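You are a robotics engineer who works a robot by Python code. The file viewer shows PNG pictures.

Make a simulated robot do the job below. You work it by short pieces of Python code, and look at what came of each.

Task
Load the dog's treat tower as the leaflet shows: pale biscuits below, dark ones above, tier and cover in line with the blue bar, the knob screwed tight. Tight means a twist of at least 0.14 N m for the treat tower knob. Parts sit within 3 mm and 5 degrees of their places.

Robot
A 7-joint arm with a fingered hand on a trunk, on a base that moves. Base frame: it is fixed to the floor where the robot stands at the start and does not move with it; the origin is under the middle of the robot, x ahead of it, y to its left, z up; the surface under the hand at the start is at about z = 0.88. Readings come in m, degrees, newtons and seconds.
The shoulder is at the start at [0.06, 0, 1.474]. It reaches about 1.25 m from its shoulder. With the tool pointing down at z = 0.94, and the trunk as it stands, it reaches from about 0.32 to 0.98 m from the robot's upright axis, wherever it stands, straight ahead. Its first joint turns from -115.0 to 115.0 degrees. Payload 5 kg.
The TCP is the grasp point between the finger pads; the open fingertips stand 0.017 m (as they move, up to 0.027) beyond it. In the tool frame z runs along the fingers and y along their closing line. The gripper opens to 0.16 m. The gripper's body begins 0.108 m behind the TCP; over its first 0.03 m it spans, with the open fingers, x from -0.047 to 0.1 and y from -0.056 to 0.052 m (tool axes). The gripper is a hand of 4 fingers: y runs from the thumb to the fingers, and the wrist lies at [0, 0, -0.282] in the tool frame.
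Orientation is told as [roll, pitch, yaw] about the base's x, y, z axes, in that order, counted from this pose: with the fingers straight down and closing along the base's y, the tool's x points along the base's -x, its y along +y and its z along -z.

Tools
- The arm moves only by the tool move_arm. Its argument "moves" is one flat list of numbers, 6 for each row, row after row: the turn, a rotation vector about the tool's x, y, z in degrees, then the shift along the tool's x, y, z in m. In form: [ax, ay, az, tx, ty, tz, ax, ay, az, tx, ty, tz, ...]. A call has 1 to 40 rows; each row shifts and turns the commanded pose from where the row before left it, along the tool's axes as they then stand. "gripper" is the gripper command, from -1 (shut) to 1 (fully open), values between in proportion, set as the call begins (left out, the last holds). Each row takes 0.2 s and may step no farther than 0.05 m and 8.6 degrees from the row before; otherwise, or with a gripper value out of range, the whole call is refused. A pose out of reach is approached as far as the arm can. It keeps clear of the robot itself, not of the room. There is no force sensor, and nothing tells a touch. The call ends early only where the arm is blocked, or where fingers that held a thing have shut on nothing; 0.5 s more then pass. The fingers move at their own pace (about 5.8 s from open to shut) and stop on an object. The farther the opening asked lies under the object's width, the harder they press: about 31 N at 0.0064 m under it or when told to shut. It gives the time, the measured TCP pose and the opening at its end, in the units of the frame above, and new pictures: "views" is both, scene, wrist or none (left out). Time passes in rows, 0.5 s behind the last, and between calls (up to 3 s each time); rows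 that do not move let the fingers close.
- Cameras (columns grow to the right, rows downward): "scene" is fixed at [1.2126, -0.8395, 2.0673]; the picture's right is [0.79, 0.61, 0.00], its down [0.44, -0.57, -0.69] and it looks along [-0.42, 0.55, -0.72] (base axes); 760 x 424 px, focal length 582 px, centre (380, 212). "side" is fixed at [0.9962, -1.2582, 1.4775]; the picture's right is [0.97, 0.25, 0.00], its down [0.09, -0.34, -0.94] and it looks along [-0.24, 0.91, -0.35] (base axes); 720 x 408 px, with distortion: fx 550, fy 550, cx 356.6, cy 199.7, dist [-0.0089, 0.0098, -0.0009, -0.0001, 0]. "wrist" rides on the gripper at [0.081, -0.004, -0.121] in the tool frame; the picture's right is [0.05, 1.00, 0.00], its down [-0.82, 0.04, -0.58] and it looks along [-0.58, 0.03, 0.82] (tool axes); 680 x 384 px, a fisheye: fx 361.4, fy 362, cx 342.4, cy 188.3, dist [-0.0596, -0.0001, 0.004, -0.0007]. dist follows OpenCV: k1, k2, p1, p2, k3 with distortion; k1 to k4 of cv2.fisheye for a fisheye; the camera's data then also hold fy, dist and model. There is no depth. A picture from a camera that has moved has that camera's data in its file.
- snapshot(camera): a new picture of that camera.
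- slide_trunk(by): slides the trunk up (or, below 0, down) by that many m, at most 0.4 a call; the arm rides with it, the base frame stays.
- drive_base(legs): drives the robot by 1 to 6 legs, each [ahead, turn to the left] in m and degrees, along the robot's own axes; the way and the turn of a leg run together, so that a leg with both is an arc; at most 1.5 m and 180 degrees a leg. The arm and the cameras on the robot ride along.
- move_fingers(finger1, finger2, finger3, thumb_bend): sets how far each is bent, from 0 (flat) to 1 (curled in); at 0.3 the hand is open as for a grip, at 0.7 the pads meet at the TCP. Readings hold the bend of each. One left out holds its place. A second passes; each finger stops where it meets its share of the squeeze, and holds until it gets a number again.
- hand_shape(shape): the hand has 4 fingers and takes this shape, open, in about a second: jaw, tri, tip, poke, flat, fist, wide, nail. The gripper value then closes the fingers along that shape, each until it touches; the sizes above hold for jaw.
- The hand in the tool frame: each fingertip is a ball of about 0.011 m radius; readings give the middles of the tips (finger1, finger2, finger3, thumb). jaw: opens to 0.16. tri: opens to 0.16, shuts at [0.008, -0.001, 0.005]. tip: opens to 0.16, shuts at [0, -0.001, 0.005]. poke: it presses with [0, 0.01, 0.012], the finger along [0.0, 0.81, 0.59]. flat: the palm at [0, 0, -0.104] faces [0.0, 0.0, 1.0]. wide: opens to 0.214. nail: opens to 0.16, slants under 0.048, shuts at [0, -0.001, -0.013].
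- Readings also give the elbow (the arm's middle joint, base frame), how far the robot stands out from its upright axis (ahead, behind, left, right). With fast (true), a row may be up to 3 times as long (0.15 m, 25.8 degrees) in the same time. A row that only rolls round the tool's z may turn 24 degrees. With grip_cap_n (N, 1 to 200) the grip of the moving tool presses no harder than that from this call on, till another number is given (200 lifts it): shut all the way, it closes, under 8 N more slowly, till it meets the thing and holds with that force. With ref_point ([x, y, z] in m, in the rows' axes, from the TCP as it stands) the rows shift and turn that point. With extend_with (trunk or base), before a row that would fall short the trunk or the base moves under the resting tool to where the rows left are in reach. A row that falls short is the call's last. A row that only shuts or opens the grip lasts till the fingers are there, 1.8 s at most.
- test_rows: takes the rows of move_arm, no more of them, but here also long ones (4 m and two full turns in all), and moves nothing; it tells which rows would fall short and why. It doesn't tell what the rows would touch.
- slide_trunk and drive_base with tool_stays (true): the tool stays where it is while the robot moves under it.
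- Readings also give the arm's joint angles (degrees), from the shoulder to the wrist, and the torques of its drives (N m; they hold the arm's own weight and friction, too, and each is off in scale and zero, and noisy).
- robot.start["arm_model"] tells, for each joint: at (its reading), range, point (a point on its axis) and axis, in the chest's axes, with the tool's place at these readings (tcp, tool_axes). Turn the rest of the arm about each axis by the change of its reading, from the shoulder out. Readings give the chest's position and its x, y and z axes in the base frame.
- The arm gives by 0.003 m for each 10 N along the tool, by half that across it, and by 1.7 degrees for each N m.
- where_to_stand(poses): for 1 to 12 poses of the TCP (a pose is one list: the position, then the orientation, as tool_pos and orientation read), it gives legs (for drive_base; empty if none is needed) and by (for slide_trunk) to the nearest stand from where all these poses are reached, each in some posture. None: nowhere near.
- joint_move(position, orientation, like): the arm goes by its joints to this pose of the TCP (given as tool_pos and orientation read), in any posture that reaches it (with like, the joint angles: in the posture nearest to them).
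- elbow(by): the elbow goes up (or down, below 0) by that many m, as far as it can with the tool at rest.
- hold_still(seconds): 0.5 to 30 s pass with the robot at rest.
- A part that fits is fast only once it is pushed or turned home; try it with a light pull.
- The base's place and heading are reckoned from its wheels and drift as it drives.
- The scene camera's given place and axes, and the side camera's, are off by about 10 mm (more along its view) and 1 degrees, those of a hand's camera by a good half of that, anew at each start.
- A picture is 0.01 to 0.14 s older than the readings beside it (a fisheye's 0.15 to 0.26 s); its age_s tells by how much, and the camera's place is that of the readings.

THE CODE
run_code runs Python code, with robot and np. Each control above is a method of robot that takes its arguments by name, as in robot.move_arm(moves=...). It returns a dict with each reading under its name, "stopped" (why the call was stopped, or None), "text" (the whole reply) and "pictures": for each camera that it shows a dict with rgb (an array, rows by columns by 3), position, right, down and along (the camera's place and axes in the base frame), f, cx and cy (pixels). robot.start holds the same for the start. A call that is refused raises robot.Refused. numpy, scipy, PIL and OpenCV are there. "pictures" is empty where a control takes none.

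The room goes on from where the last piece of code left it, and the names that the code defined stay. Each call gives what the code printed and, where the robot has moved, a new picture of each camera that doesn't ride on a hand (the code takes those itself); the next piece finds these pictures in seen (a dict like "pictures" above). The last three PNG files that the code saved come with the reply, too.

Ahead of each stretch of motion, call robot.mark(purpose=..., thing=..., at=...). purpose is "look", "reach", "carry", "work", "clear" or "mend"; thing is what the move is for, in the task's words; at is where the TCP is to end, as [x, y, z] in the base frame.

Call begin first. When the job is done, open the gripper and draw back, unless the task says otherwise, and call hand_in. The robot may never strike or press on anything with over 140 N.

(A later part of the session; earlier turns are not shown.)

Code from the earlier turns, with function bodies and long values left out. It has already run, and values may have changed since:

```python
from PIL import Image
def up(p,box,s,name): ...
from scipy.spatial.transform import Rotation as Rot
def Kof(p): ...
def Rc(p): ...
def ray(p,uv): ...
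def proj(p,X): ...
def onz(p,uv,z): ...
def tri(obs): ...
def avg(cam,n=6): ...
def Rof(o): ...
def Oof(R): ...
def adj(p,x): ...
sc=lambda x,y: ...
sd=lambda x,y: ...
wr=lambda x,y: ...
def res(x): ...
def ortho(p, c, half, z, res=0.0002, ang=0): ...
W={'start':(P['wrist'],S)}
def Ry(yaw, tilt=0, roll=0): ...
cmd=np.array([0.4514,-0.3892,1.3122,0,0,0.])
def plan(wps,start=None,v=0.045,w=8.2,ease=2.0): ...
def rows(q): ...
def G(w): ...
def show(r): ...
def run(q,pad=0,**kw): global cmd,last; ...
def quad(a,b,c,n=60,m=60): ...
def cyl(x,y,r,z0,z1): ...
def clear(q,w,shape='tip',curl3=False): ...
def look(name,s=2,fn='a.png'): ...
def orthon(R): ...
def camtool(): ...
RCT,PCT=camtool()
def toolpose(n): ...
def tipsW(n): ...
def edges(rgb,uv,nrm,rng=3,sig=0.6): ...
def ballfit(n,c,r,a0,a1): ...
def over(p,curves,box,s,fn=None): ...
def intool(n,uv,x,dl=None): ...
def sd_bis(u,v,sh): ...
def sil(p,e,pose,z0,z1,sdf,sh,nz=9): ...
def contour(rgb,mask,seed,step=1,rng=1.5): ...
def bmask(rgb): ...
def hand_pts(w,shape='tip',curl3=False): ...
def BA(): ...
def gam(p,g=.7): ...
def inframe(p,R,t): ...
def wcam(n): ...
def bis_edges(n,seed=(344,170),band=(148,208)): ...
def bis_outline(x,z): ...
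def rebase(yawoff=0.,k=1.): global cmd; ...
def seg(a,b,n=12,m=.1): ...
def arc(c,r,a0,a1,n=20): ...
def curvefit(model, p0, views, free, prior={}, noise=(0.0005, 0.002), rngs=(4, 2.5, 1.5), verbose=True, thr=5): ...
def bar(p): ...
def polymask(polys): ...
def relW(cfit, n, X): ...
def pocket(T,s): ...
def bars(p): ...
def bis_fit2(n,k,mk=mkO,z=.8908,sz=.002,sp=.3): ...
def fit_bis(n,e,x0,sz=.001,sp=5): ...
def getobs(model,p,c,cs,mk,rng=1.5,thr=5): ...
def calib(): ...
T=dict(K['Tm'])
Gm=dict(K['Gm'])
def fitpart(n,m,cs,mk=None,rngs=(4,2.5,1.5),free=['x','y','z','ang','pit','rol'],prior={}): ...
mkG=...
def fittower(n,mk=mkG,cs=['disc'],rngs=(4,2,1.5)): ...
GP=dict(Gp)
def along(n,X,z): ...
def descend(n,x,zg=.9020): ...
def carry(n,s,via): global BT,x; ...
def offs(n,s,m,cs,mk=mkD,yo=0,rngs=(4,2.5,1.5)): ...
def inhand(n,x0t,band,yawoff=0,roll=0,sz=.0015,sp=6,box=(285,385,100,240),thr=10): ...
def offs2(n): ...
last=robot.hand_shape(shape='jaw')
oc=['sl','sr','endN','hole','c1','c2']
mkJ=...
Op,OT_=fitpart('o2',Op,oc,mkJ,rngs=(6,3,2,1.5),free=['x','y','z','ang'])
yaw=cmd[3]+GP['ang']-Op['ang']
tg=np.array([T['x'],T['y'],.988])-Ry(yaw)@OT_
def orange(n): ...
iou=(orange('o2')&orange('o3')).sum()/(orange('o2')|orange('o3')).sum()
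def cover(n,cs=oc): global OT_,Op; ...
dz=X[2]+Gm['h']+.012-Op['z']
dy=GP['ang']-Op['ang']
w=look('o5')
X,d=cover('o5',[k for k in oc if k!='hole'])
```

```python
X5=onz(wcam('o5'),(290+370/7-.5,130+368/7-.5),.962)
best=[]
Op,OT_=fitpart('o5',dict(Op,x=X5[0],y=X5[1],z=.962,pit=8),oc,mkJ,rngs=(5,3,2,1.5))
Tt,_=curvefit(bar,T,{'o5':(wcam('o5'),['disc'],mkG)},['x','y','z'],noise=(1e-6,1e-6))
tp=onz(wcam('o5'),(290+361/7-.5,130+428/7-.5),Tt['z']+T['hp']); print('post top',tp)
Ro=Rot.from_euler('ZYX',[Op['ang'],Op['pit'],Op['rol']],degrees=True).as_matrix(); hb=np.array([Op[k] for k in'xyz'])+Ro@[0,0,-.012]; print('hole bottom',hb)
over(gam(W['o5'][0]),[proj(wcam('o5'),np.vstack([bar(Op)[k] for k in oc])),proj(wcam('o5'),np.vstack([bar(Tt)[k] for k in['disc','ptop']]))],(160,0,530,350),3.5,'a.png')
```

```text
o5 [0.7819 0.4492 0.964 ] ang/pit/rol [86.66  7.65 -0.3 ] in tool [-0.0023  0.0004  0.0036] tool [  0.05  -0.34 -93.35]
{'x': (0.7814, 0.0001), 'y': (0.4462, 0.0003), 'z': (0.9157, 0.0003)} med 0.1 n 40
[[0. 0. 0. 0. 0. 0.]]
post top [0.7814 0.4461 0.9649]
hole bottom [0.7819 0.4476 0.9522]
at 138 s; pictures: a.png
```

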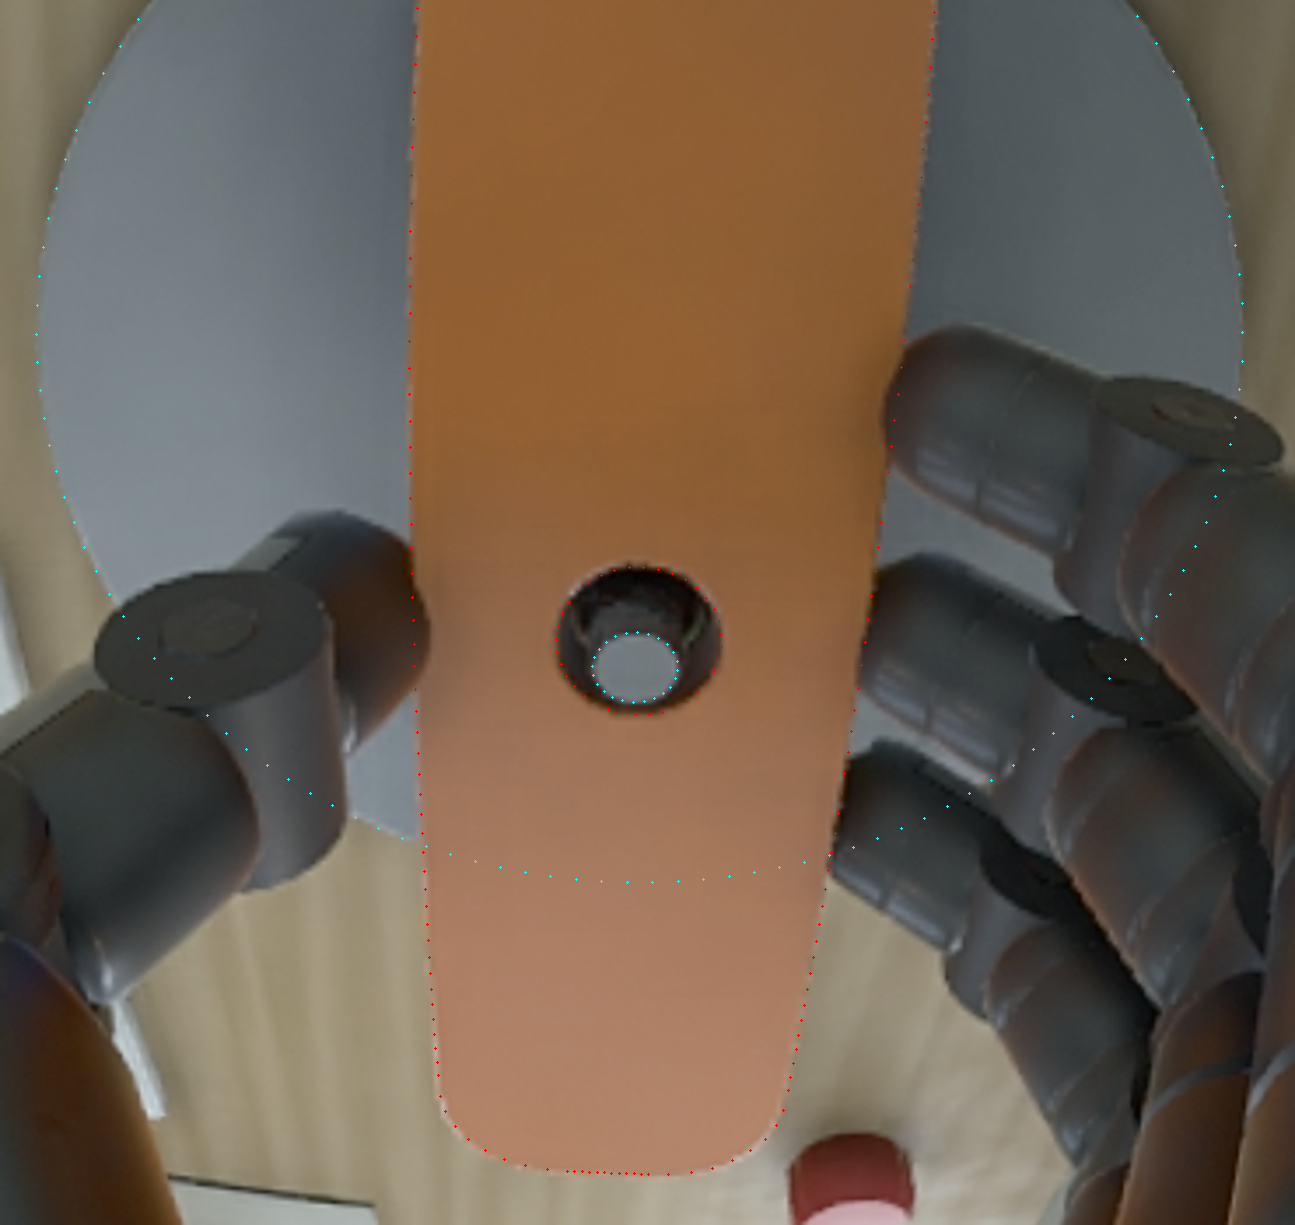

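```python
robot.mark(purpose='mend',thing='orange cover',at=[0.781,0.447,0.954])
R_,p_=toolpose('o5'); HT=R_.T@(hb-p_); ori=(cmd[3]+.2,7.2,0)
tg=cmd[:3]+Ry(*cmd[3:])@HT+[0,-.0005,.0105]-Ry(*ori)@HT
run(np.array([cmd,cmd+[0,0,.006,0,0,0],[*((cmd[:2]+tg[:2])/2),tg[2],ori[0],3.6,0],[*tg,*ori]]),pad=3)
w=look('o6'); up(gam(w),(290,130,400,240),7,'c.png')
def cover(n,cs=oc,pit=0):
    global Op,OT_
    R_,p_=toolpose(n); Op,OT_=fitpart(n,dict(Op,**dict(zip('xyz',p_+R_@OT_)),ang=86.8,pit=pit),cs,mkJ,rngs=(6,3,2,1.5))
    Tt,_=curvefit(bar,T,{n:(wcam(n),['disc'],mkG)},['x','y','z'],noise=(1e-6,1e-6),verbose=False)
    Tt,_=curvefit(bar,Tt,{n:(wcam(n),['disc','ptop'],mkG&~polymask([[(620,300),(750,300),(750,480),(620,480)]]))},['x','y','z'],noise=(1e-6,1e-6),rngs=(2,1.5))
    X=np.array([Tt[k] for k in'xyz']); d=X-[Op[k] for k in'xyz']; print(d)
    over(gam(W[n][0]),[proj(wcam(n),np.vstack([bar(Op)[k] for k in oc])),proj(wcam(n),np.vstack([bar(Tt)[k] for k in['disc','ptop']]))],(160,0,530,350),3.5,'a.png')
    return X,d
X,d=cover('o6',pit=.4)
```

```text
t 138.8 pos [0.7821, 0.4484, 0.9706] ori [0.0, 7.0, -93.0] err mm [2.3 1.9 0.5] deg [-0.2   0.01 -0.13] w 0.0503 stop None
  tips [[0.0298, 0.034, 0.0064], [-0.0002, 0.0346, 0.0056], [-0.0299, 0.0354, 0.0059], [0.0, -0.0379, 0.0039]] bend [0.58, 0.58, 0.58, 0.57] 
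  q [-41.2, 76.5, -21.8, 64.2, 40.8, 43.2, 8.7] tq [2.41, -40.56, -5.32, -6.28, 0.15, -0.28, -0.12] elbow [0.4421, 0.3149, 1.5506] chest [-0.0002, 0.0009, 1.4737]
o6 [0.7814 0.4464 0.9654] ang/pit/rol [87.25 -0.05 -0.9 ] in tool [-0.0026 -0.0006  0.0049] tool [ -0.07   6.87 -92.87]
{'x': (0.7817, 0.0001), 'y': (0.4456, 0.0001), 'z': (0.9163, 0.0002)} med 0.2 n 63
[[ 0.  0. -0. -0.  0.  0.]]
[ 0.0004 -0.0008 -0.0491]
at 139 s; pictures: scene, side, c.png, a.png
```

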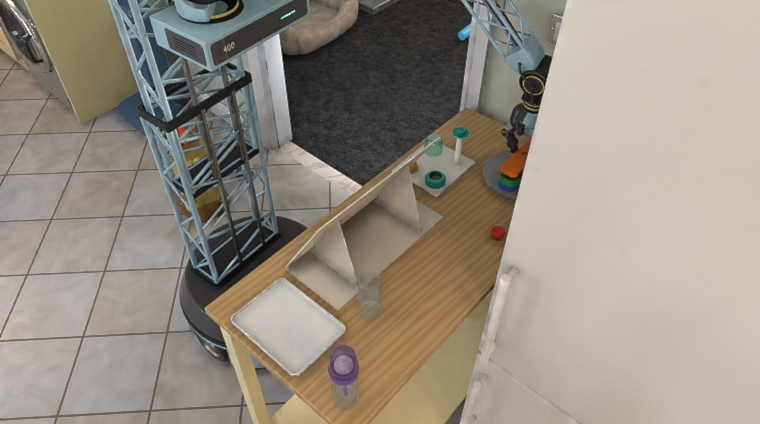

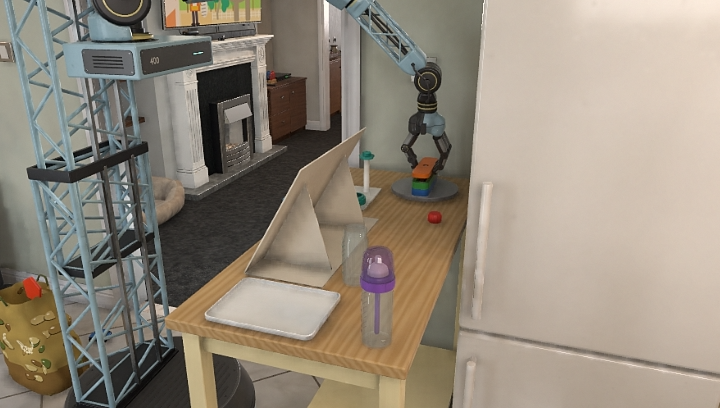

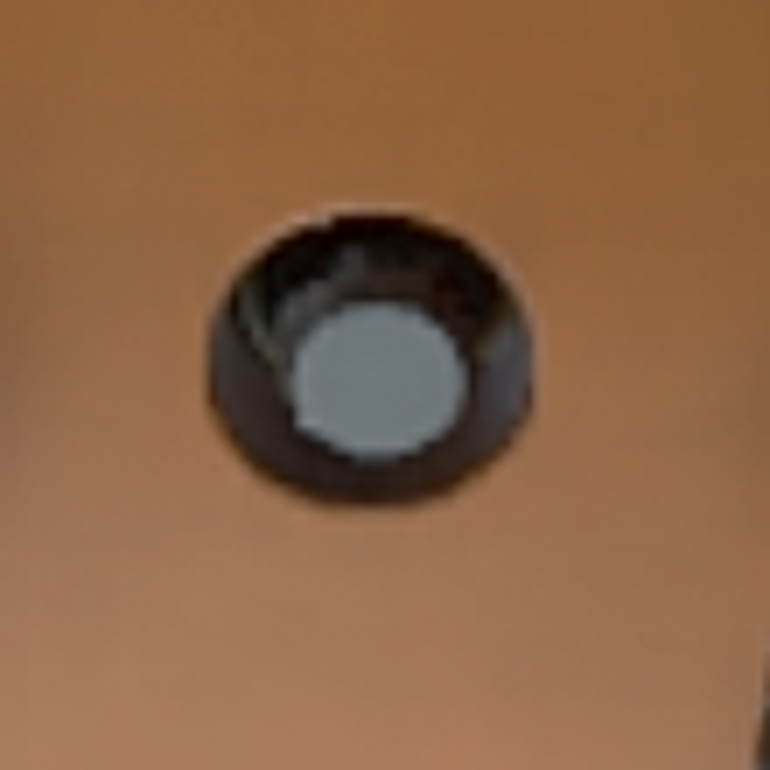

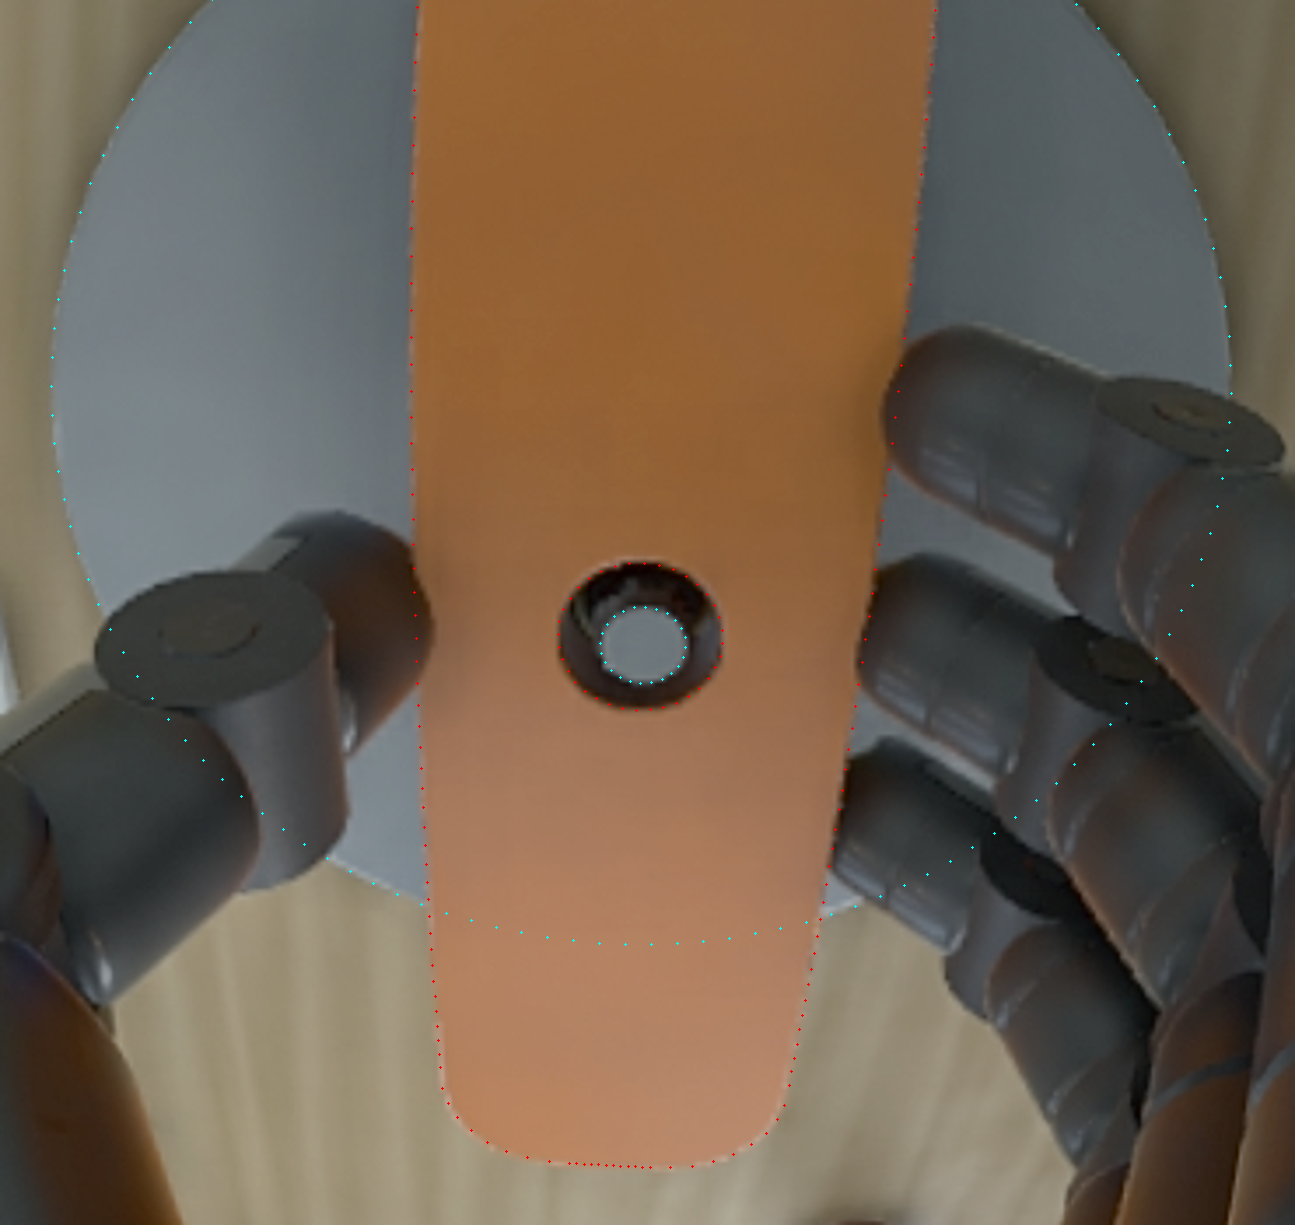

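```python
robot.mark(purpose='carry',thing='orange cover',at=[0.782,0.447,0.956])
b=cmd+[.0004,-.0012,0,-.25,0,0]
run(np.array([cmd,b,b]+[b+[0,0,z,0,0,0] for z in(-.002,-.005,-.008,-.011,-.013,-.0145)]),pad=3)
w=look('o7'); up(avg('side'),(380,130,470,210),9,'b.png'); up(gam(w),(290,130,400,240),7,'c.png')
X,d=cover('o7',[k for k in oc if k!='hole'])
```

```text
t 141.1 pos [0.7816, 0.4468, 0.9549] ori [-0.1, 7.0, -93.0] err mm [ 1.4  1.5 -0.7] deg [-0.19  0.11  0.13] w 0.0503 stop None
  tips [[0.0301, 0.035, 0.006], [-0.0002, 0.0346, 0.0056], [-0.0299, 0.0354, 0.0059], [0.0, -0.0379, 0.0039]] bend [0.58, 0.58, 0.58, 0.57] 
  q [-41.3, 78.0, -22.5, 63.2, 42.3, 43.1, 7.9] tq [3.04, -39.55, -5.58, -5.08, -0.04, -0.22, -0.08] elbow [0.44, 0.3166, 1.5395] chest [-0.001, -0.0006, 1.4736]
o7 [0.7817 0.4437 0.9501] ang/pit/rol [87.12 -0.68 -1.37] in tool [-0.0036  0.0002  0.0043] tool [ -0.14   6.88 -93.02]
{'x': (0.7815, 0.0001), 'y': (0.4466, 0.0001), 'z': (0.9154, 0.0001)} med 0.16 n 63
[[ 0.  0. -0. -0.  0.  0.]]
[-0.0001  0.0029 -0.0348]
at 141 s; pictures: scene, side, b.png, c.png, a.png
```

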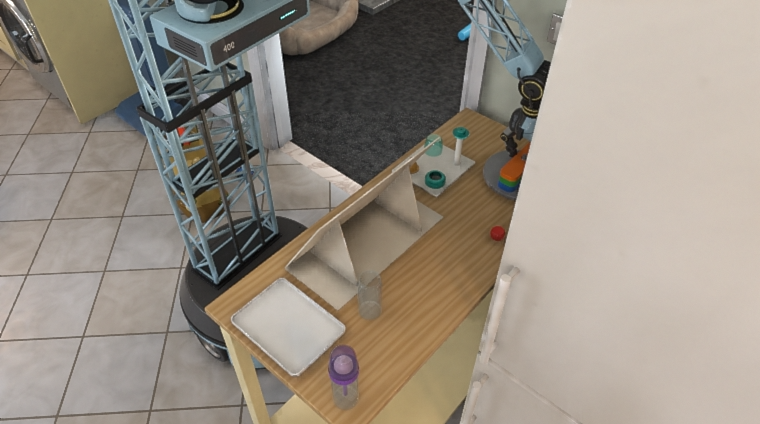

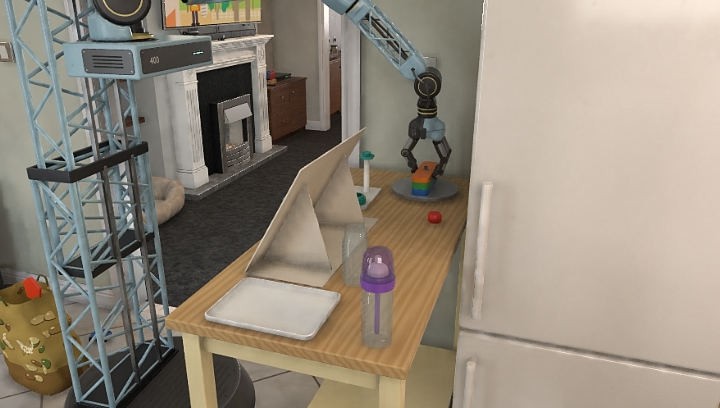

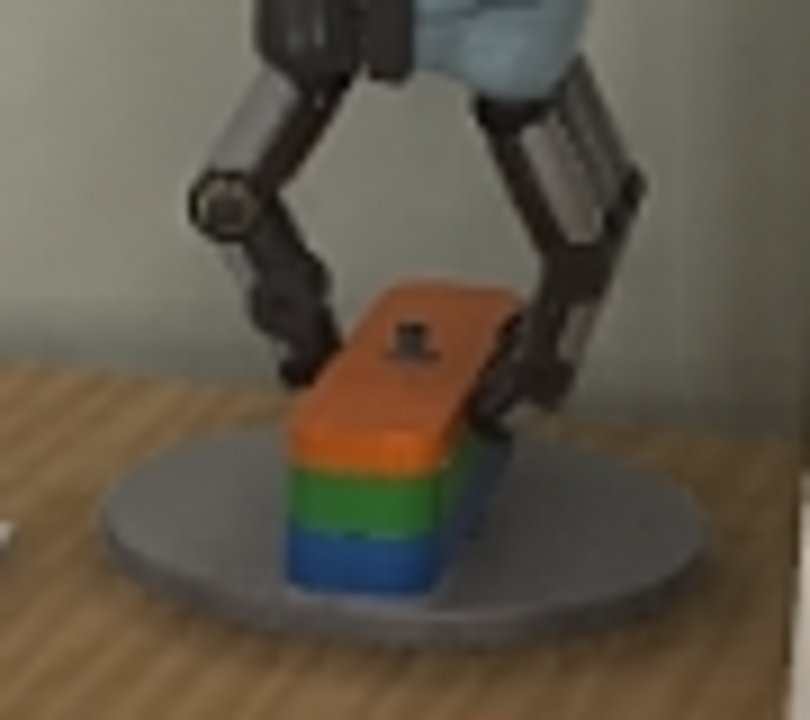

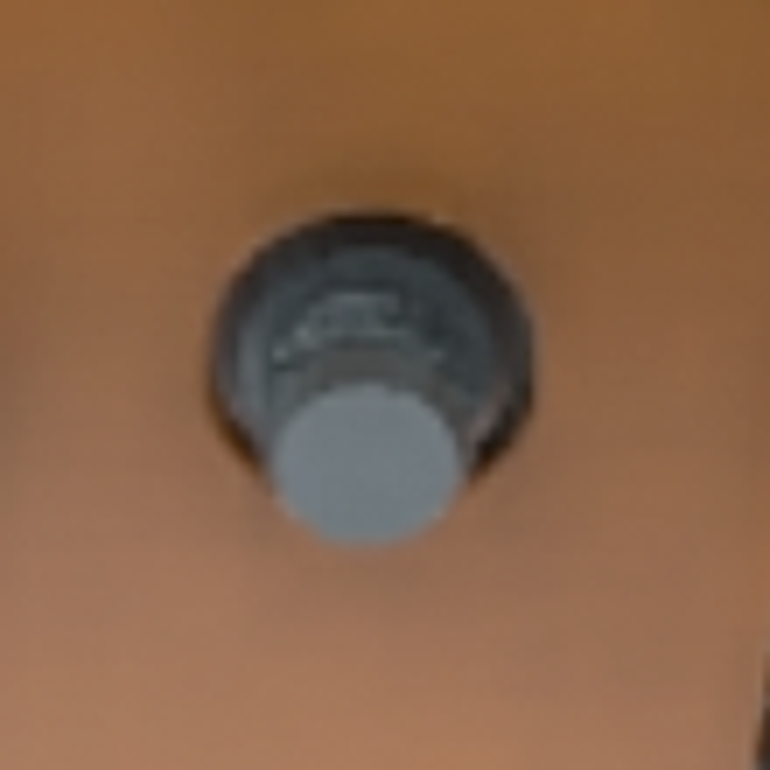

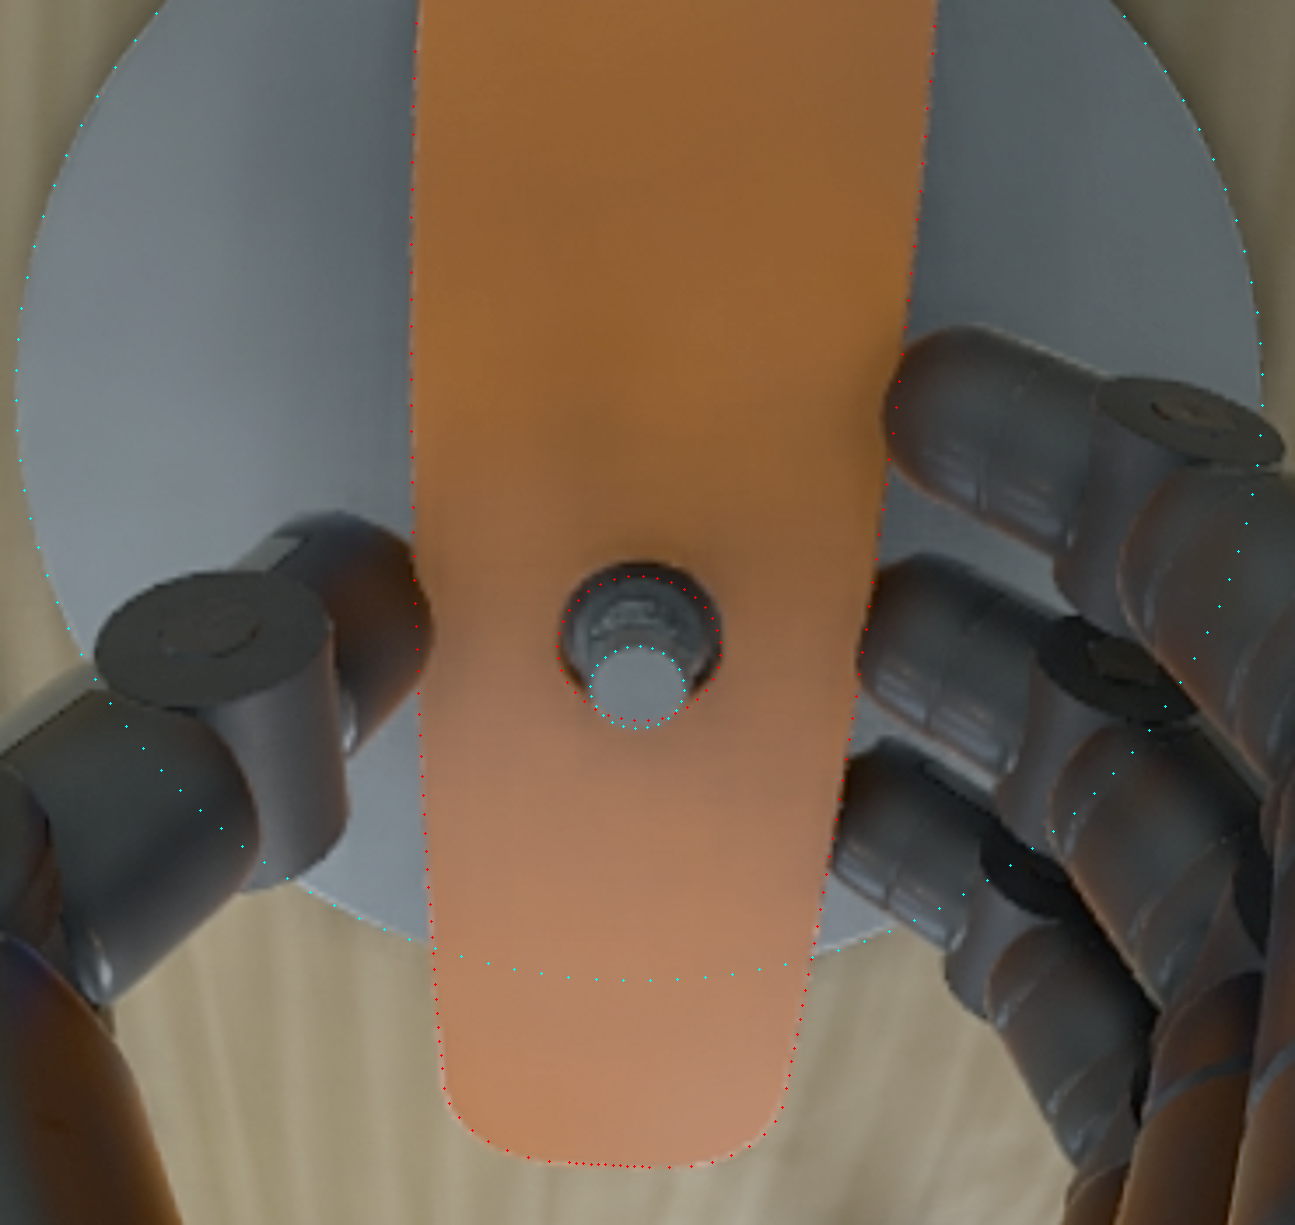

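```python
robot.mark(purpose='clear',thing='orange cover',at=[0.782,0.44,1.0])
run(np.array([cmd,cmd]),pad=1,gripper=G(.07)); w=look('o8')
Op,_=fitpart('o8',dict(Op,y=.4455,pit=0,rol=0),[k for k in oc if k!='hole'],mkJ,free=['x','y','z','ang'])
print([k for k in robot.snapshot(camera='side')])
ims=[]
for n,s in[('g0',8),('d1f',8),('g7',8),('g6',8)]:
    u=proj(wcam(n),[.845,.192,.89]).round().astype(int); b=(u[0]-40,min(u[1]-40,304),u[0]+40,min(u[1]+40,384)); print(n,b); ims.append(over(gam(W[n][0],.6),[],b,s))
Image.fromarray(np.vstack([np.hstack(ims[:2]),np.hstack(ims[2:])])).save('b.png')
```

```text
t 142.7 pos [0.7809, 0.4465, 0.9544] ori [-0.1, 7.0, -93.0] err mm [ 0.7  1.2 -1.2] deg [-0.19  0.11  0.13] w 0.0692 stop None
  tips [[0.0303, 0.0448, 0.0059], [0.0004, 0.0451, 0.0059], [-0.0301, 0.0449, 0.0058], [0.0, -0.048, 0.0046]] bend [0.53, 0.53, 0.53, 0.53] 
  q [-41.3, 78.2, -22.5, 63.1, 42.3, 43.1, 8.0] tq [2.82, -40.31, -5.16, -5.43, -0.04, -0.39, -0.13] elbow [0.4424, 0.3147, 1.5365] chest [-0.001, -0.0006, 1.4736]
o8 [0.7823 0.4448 0.951 ] ang/pit/rol [86.95  0.    0.  ] in tool [-0.002   0.0015  0.0032] tool [  0.02   6.79 -93.06]
['stopped', 'text', 'taken', 'pictures']
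g0 (np.int64(394), np.int64(76), np.int64(474), np.int64(156))
d1f (np.int64(368), np.int64(279), np.int64(448), np.int64(359))
g7 (np.int64(368), np.int64(254), np.int64(448), np.int64(334))
g6 (np.int64(365), 304, np.int64(445), 384)
at 143 s; pictures: scene, side, a.png, b.png
```

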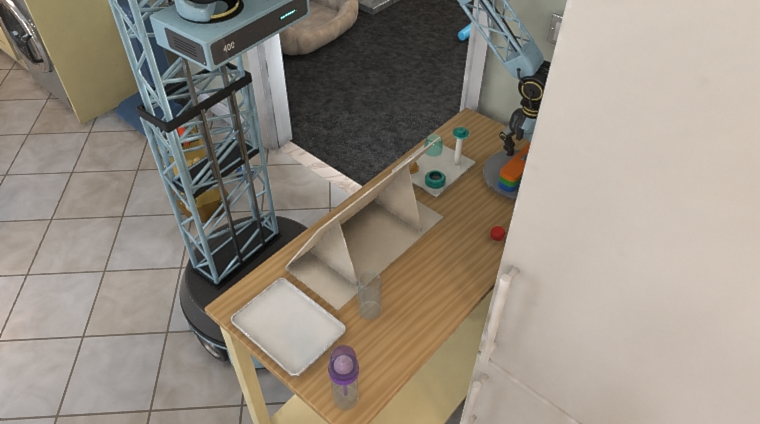

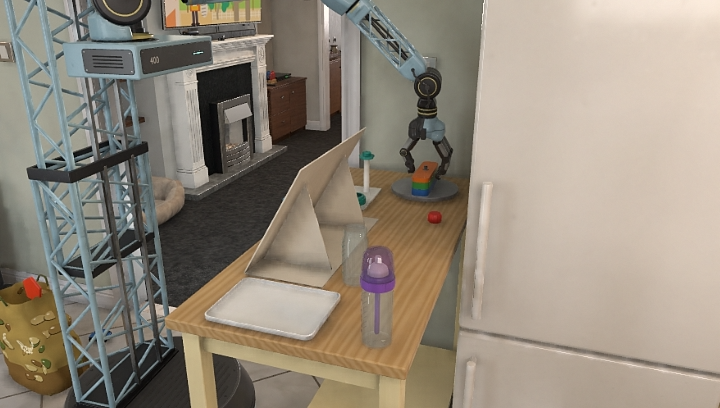

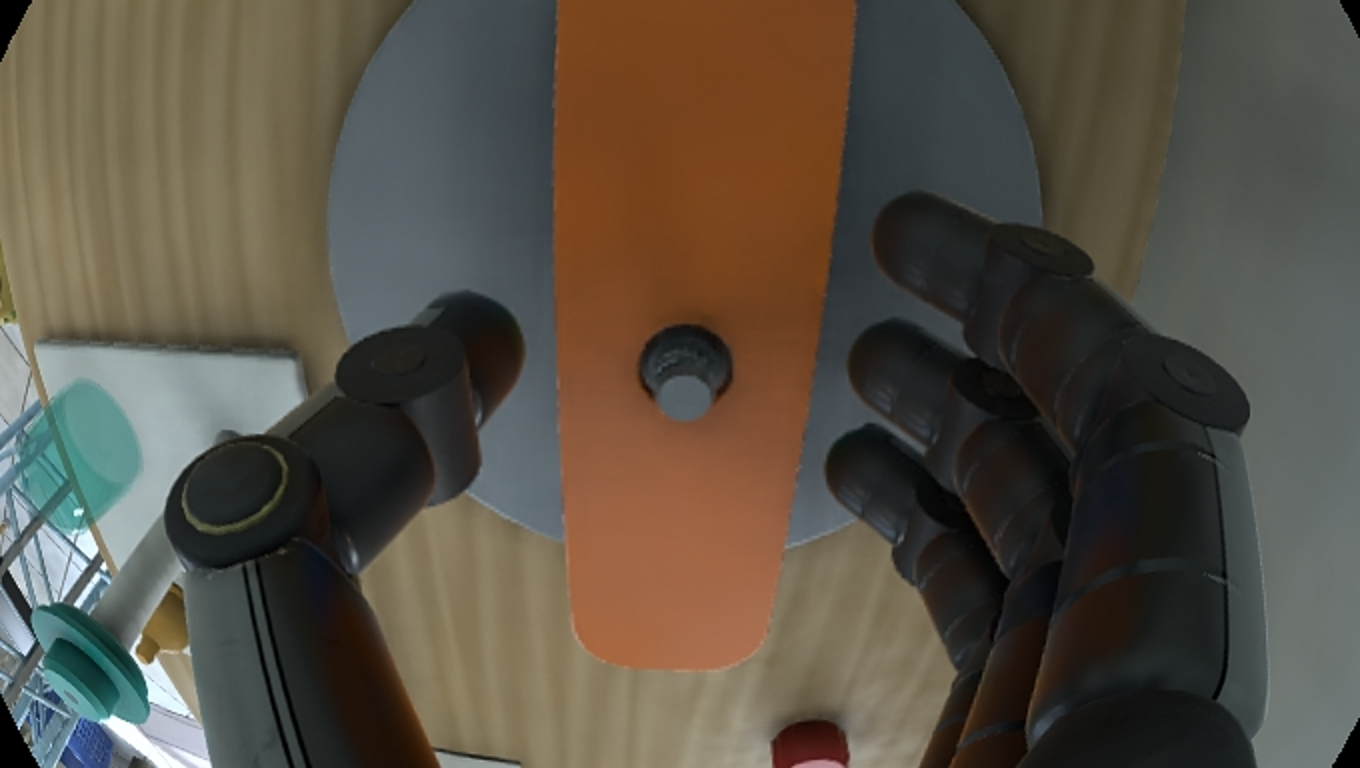

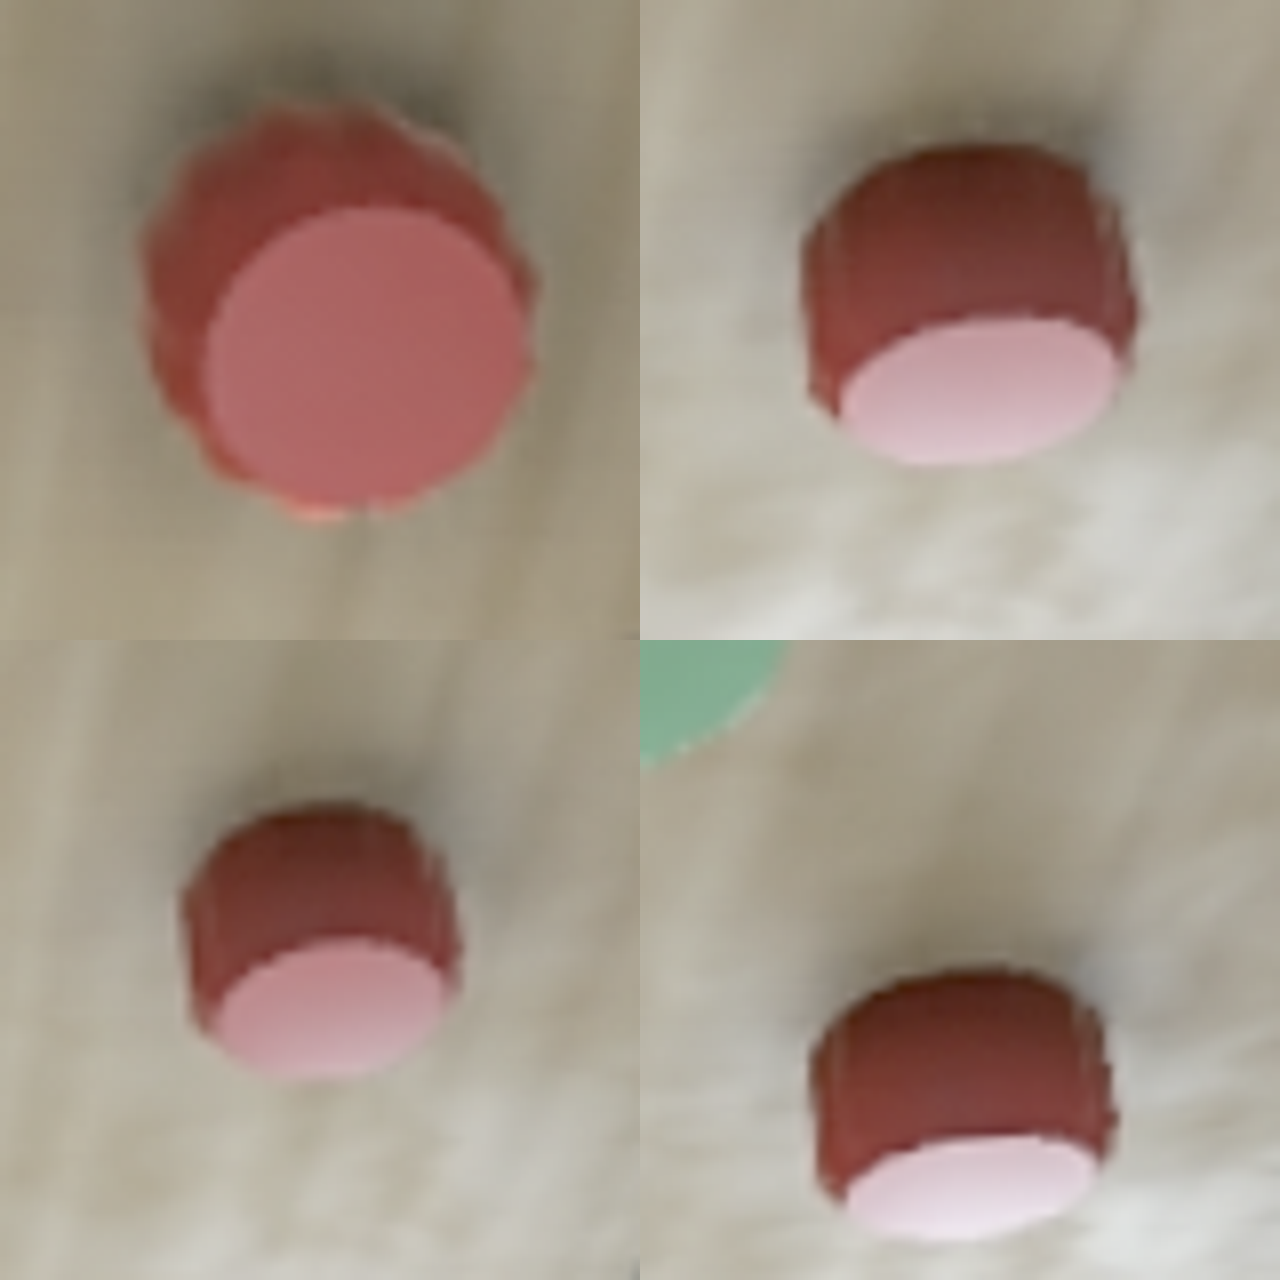

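```python
def knob(p):
    M={'top':arc((0,0,0),p['rt'],0,354,60)}
    a=p.get('view',115); M['bot']=arc((0,0,-p['h']),p['r'],a-50,a+50,24)
    R=Rot.from_euler('xy',[p.get('ax',0),p.get('ay',0)],degrees=True).as_matrix()
    return {k:v@R.T+[p['x'],p['y'],p['z']] for k,v in M.items()}
X,e=tri([(wcam('g0'),(394+367/8-.5,76+358/8-.5)),(wcam('d1f'),(368+338/8-.5,279+391/8-.5)),(wcam('g6'),(365+330/8-.5,304+548/8-.5))]); print(X,e)
Km=dict(x=X[0],y=X[1],z=X[2],rt=.0158,r=.017,h=.022)
Km,KC=curvefit(knob,Km,{n:(wcam(n),['top','bot'],None) for n in('g0','d1f','g6','g3')},['x','y','z','rt','h','r'],rngs=(3,2,1.5))
for n,u in[('d1f',[(368+162/8,279+270/8),(368+497/8,279+290/8)]),('g0',[(394+160/8,76+400/8),(394+512/8,76+225/8)])]:
    d_=ray(wcam(n),np.array(u)); print('dia',np.arccos(d_[0]@d_[1])*np.linalg.norm(X-[0,0,.01]-wcam(n)['position']))
q=plan([(0.781,0.44,.995,-91,5),(0.815,0.30,1.0,-45),(Km['x'],Km['y'],.945,0)]); print(len(q),clear(q,.06,'jaw'))
for y0 in(60,75,85):
  for y1 in(-230,-250):
    qq=np.array([cmd,q[len(q)//2],q[-1],[.78,.446,.99,y0,0,0],[.78,.446,.975,y0-150,0,0],[.78,.446,.975,-160,0,0],[.78,.446,.975,y1,0,0]]); print(y0,y1,robot.test_rows(moves=rows(qq))['text'][:200])
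print(clear([np.array([.7815,.4465,.972,y,0,0]) for y in range(90,-270,-10)],.036,'jaw'))
```

```text
[0.8453 0.1938 0.9023] [array([-1.3, -0.3]), array([0.4, 0.7]), array([ 0.6, -0.4])]
{'x': (0.8454, 0.0006), 'y': (0.1933, 0.0012), 'z': (0.9021, 0.0011), 'rt': (0.0161, 0.0001), 'h': (0.0248, 0.0003), 'r': (0.0172, 0.0003)} med 0.15 n 360
[[-0.0004 -0.0001  0.0002  0.0004 -0.0022 -0.0004]
 [ 0.      0.0001 -0.0001 -0.0006  0.0001 -0.    ]
 [ 0.0001 -0.0002  0.0001  0.0013  0.0006 -0.0006]
 [ 0.0002  0.0003 -0.0001 -0.0026  0.0012 -0.0002]]
dia 0.039620827024403074
dia 0.03995374417112196
16 {'fridge': (0.052, 15, (0.0, 0.0, -0.282))}
60 -230 every row is in reach
fingertips at the last pose, as now bent (base frame): [[0.766, 0.395, 0.969], [0.746, 0.418, 0.969], [0.727, 0.441, 0.969], [0.818, 0.478, 0.971]]
60 -250 every row is in reach
fingertips at the last pose, as now bent (base frame): [[0.749, 0.403, 0.969], [0.739, 0.432, 0.969], [0.728, 0.46, 0.969], [0.826, 0.463, 0.971]]
75 -230 every row is in reach
fingertips at the last pose, as now bent (base frame): [[0.766, 0.395, 0.969], [0.746, 0.418, 0.969], [0.727, 0.441, 0.969], [0.818, 0.478, 0.971]]
75 -250 every row is in reach
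fingertips at the last pose, as now bent (base frame): [[0.749, 0.403, 0.969], [0.739, 0.432, 0.969], [0.728, 0.46, 0.969], [0.826, 0.463, 0.971]]
85 -230 every row is in reach
fingertips at the last pose, as now bent (base frame): [[0.766, 0.395, 0.969], [0.746, 0.418, 0.969], [0.727, 0.441, 0.969], [0.818, 0.478, 0.971]]
85 -250 every row is in reach
fingertips at the last pose, as now bent (base frame): [[0.749, 0.403, 0.969], [0.739, 0.432, 0.969], [0.728, 0.46, 0.969], [0.826, 0.463, 0.971]]
{}
at 143 s; pictures: scene, side
```

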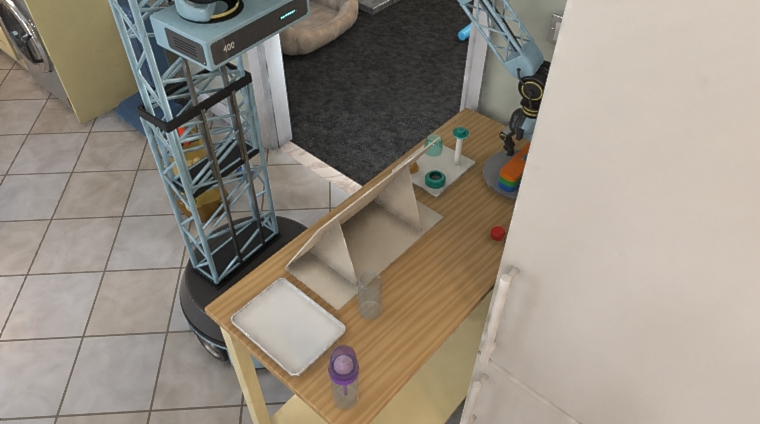

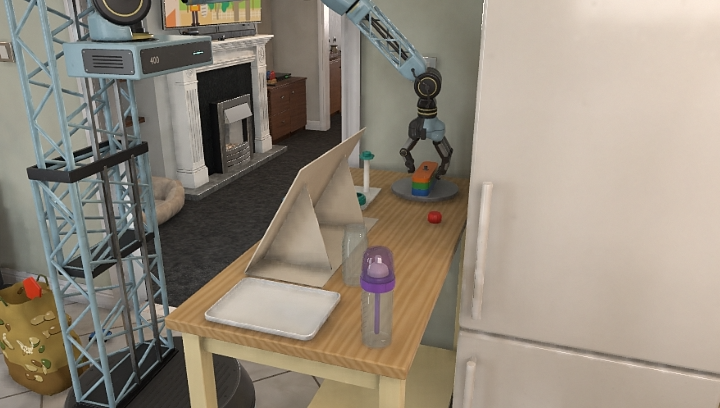

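```python
robot.mark(purpose='reach',thing='knob',at=[0.8454,0.1933,0.902])
q=plan([(cmd[0],cmd[1]-.002,.995,-91,5),(0.815,0.30,1.0,-38),(Km['x'],Km['y'],.942,15)]); print(len(q),clear(q,.06,'jaw'))
run(q,pad=3,gripper=G(.052)); w=look('k1'); up(avg('side'),(380,130,470,240),9,'b.png')
```

```text
17 {'fridge': (0.052, 16, (0.0, 0.0, -0.282))}
t 146.6 pos [0.8445, 0.1917, 0.9427] ori [0.1, 0.2, 15.0] err mm [-0.9 -1.6  0.7] deg [ 0.04  0.22 -0.  ] w 0.052 stop None
  tips [[0.0301, 0.0374, 0.0059], [0.0001, 0.037, 0.0063], [-0.0305, 0.0371, 0.0058], [0.0003, -0.0384, 0.0047]] bend [0.57, 0.57, 0.57, 0.57] 
  q [-16.2, 74.8, -4.3, 67.6, 6.8, 37.9, -95.3] tq [1.86, -40.81, -1.67, -5.51, -0.1, -0.4, -0.11] elbow [0.5315, 0.1366, 1.5605] chest [-0.0001, -0.0, 1.4753]
at 147 s; pictures: scene, side, a.png, b.png
```

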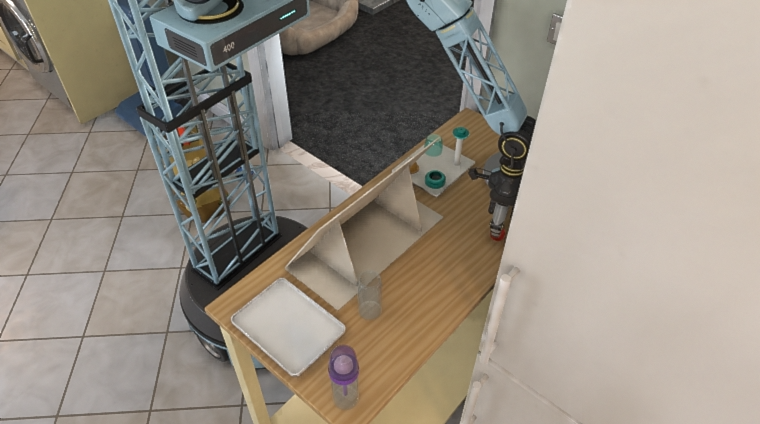

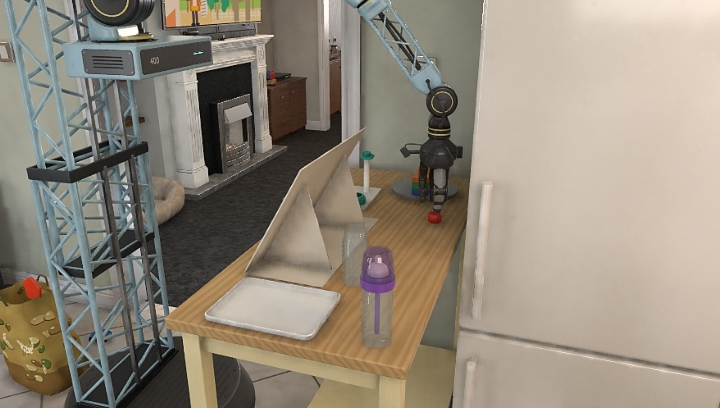

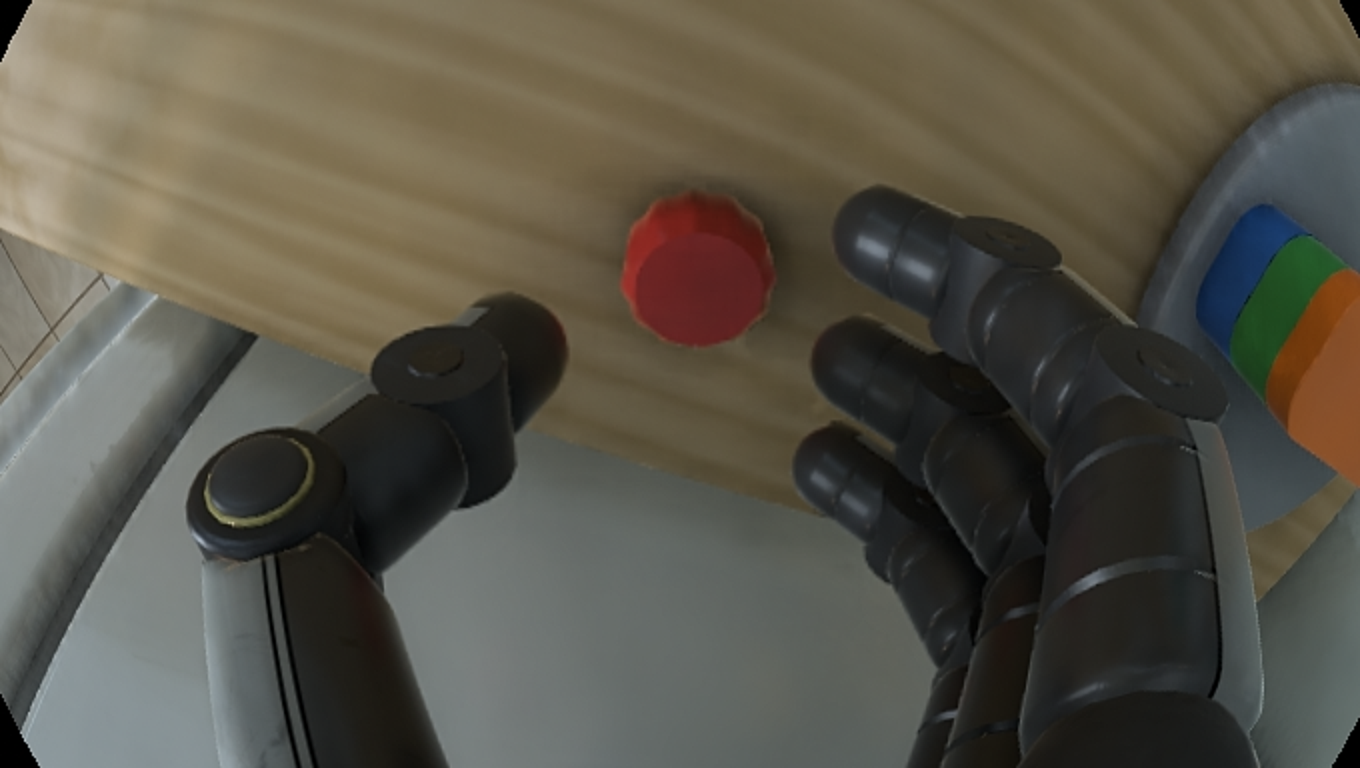

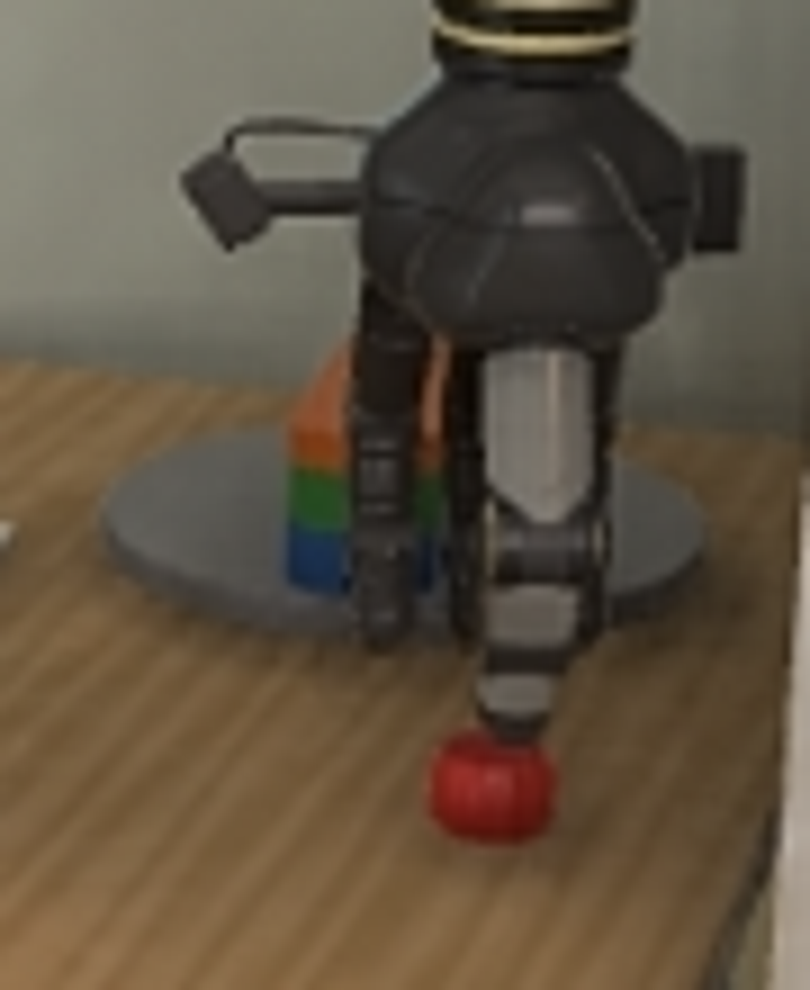

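```python
X=onz(wcam('k1'),(699/2-.5,289/2-.5),.9021); print(X)
K1,KC1=curvefit(knob,dict(Km,x=X[0],y=X[1]),{'k1':(wcam('k1'),['top'],None)},['x','y','z'],rngs=(3,2,1.5),noise=(1e-6,1e-6),thr=3)
K2,KC2=curvefit(knob,Km,{n:(wcam(n),['top'],None) for n in('g0','d1f','g6','g3','k1')},['x','y','z','rt'],rngs=(3,2,1.5),thr=3)
Xk=relW(KC2['k1'],'k1',[K2[k] for k in'xyz']); print(Xk)
def tcpcam(n): w=W[n][0]; return w['position']-toolpose(n)[0]@PCT
print(tcpcam('k1'),last['tool_pos'],[np.round((tcpcam(n)-W[n][1]['tool_pos'])*1000,1) for n in('o8','o7','g6','d1f')])
over(gam(w),[proj(wcam('k1'),knob(K1)['top']),proj(KC2['k1'],knob(K2)['top'])],(295,85,405,190),8,'b.png')
```

```text
[0.8444 0.1978 0.9021]
{'x': (0.845, 0.0003), 'y': (0.198, 0.0001), 'z': (0.9025, 0.0005)} med 0.18 n 64
[[-0.  0. -0. -0.  0.  0.]]
{'x': (0.845, 0.0005), 'y': (0.1943, 0.0006), 'z': (0.9028, 0.0007), 'rt': (0.016, 0.0001)} med 0.17 n 299
[[-0.0004 -0.0004  0.0001  0.0017 -0.0025 -0.0007]
 [-0.      0.0001 -0.0001 -0.0007 -0.0001  0.0001]
 [ 0.0001 -0.0001  0.      0.001   0.0003 -0.0004]
 [ 0.0001  0.0003 -0.0001 -0.0026  0.0011 -0.    ]
 [-0.0002  0.0001  0.     -0.0004 -0.0007 -0.0002]]
[0.8448 0.1945 0.9027]
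[0.8442 0.1944 0.9423] [0.8445, 0.1917, 0.9427] [array([ 1.4, -1.3,  0.5]), array([ 0.1, -1.3,  0.7]), array([-0.4, -1.2,  1.3]), array([ 0. , -1.2,  1.1])]
at 147 s; pictures: b.png
```

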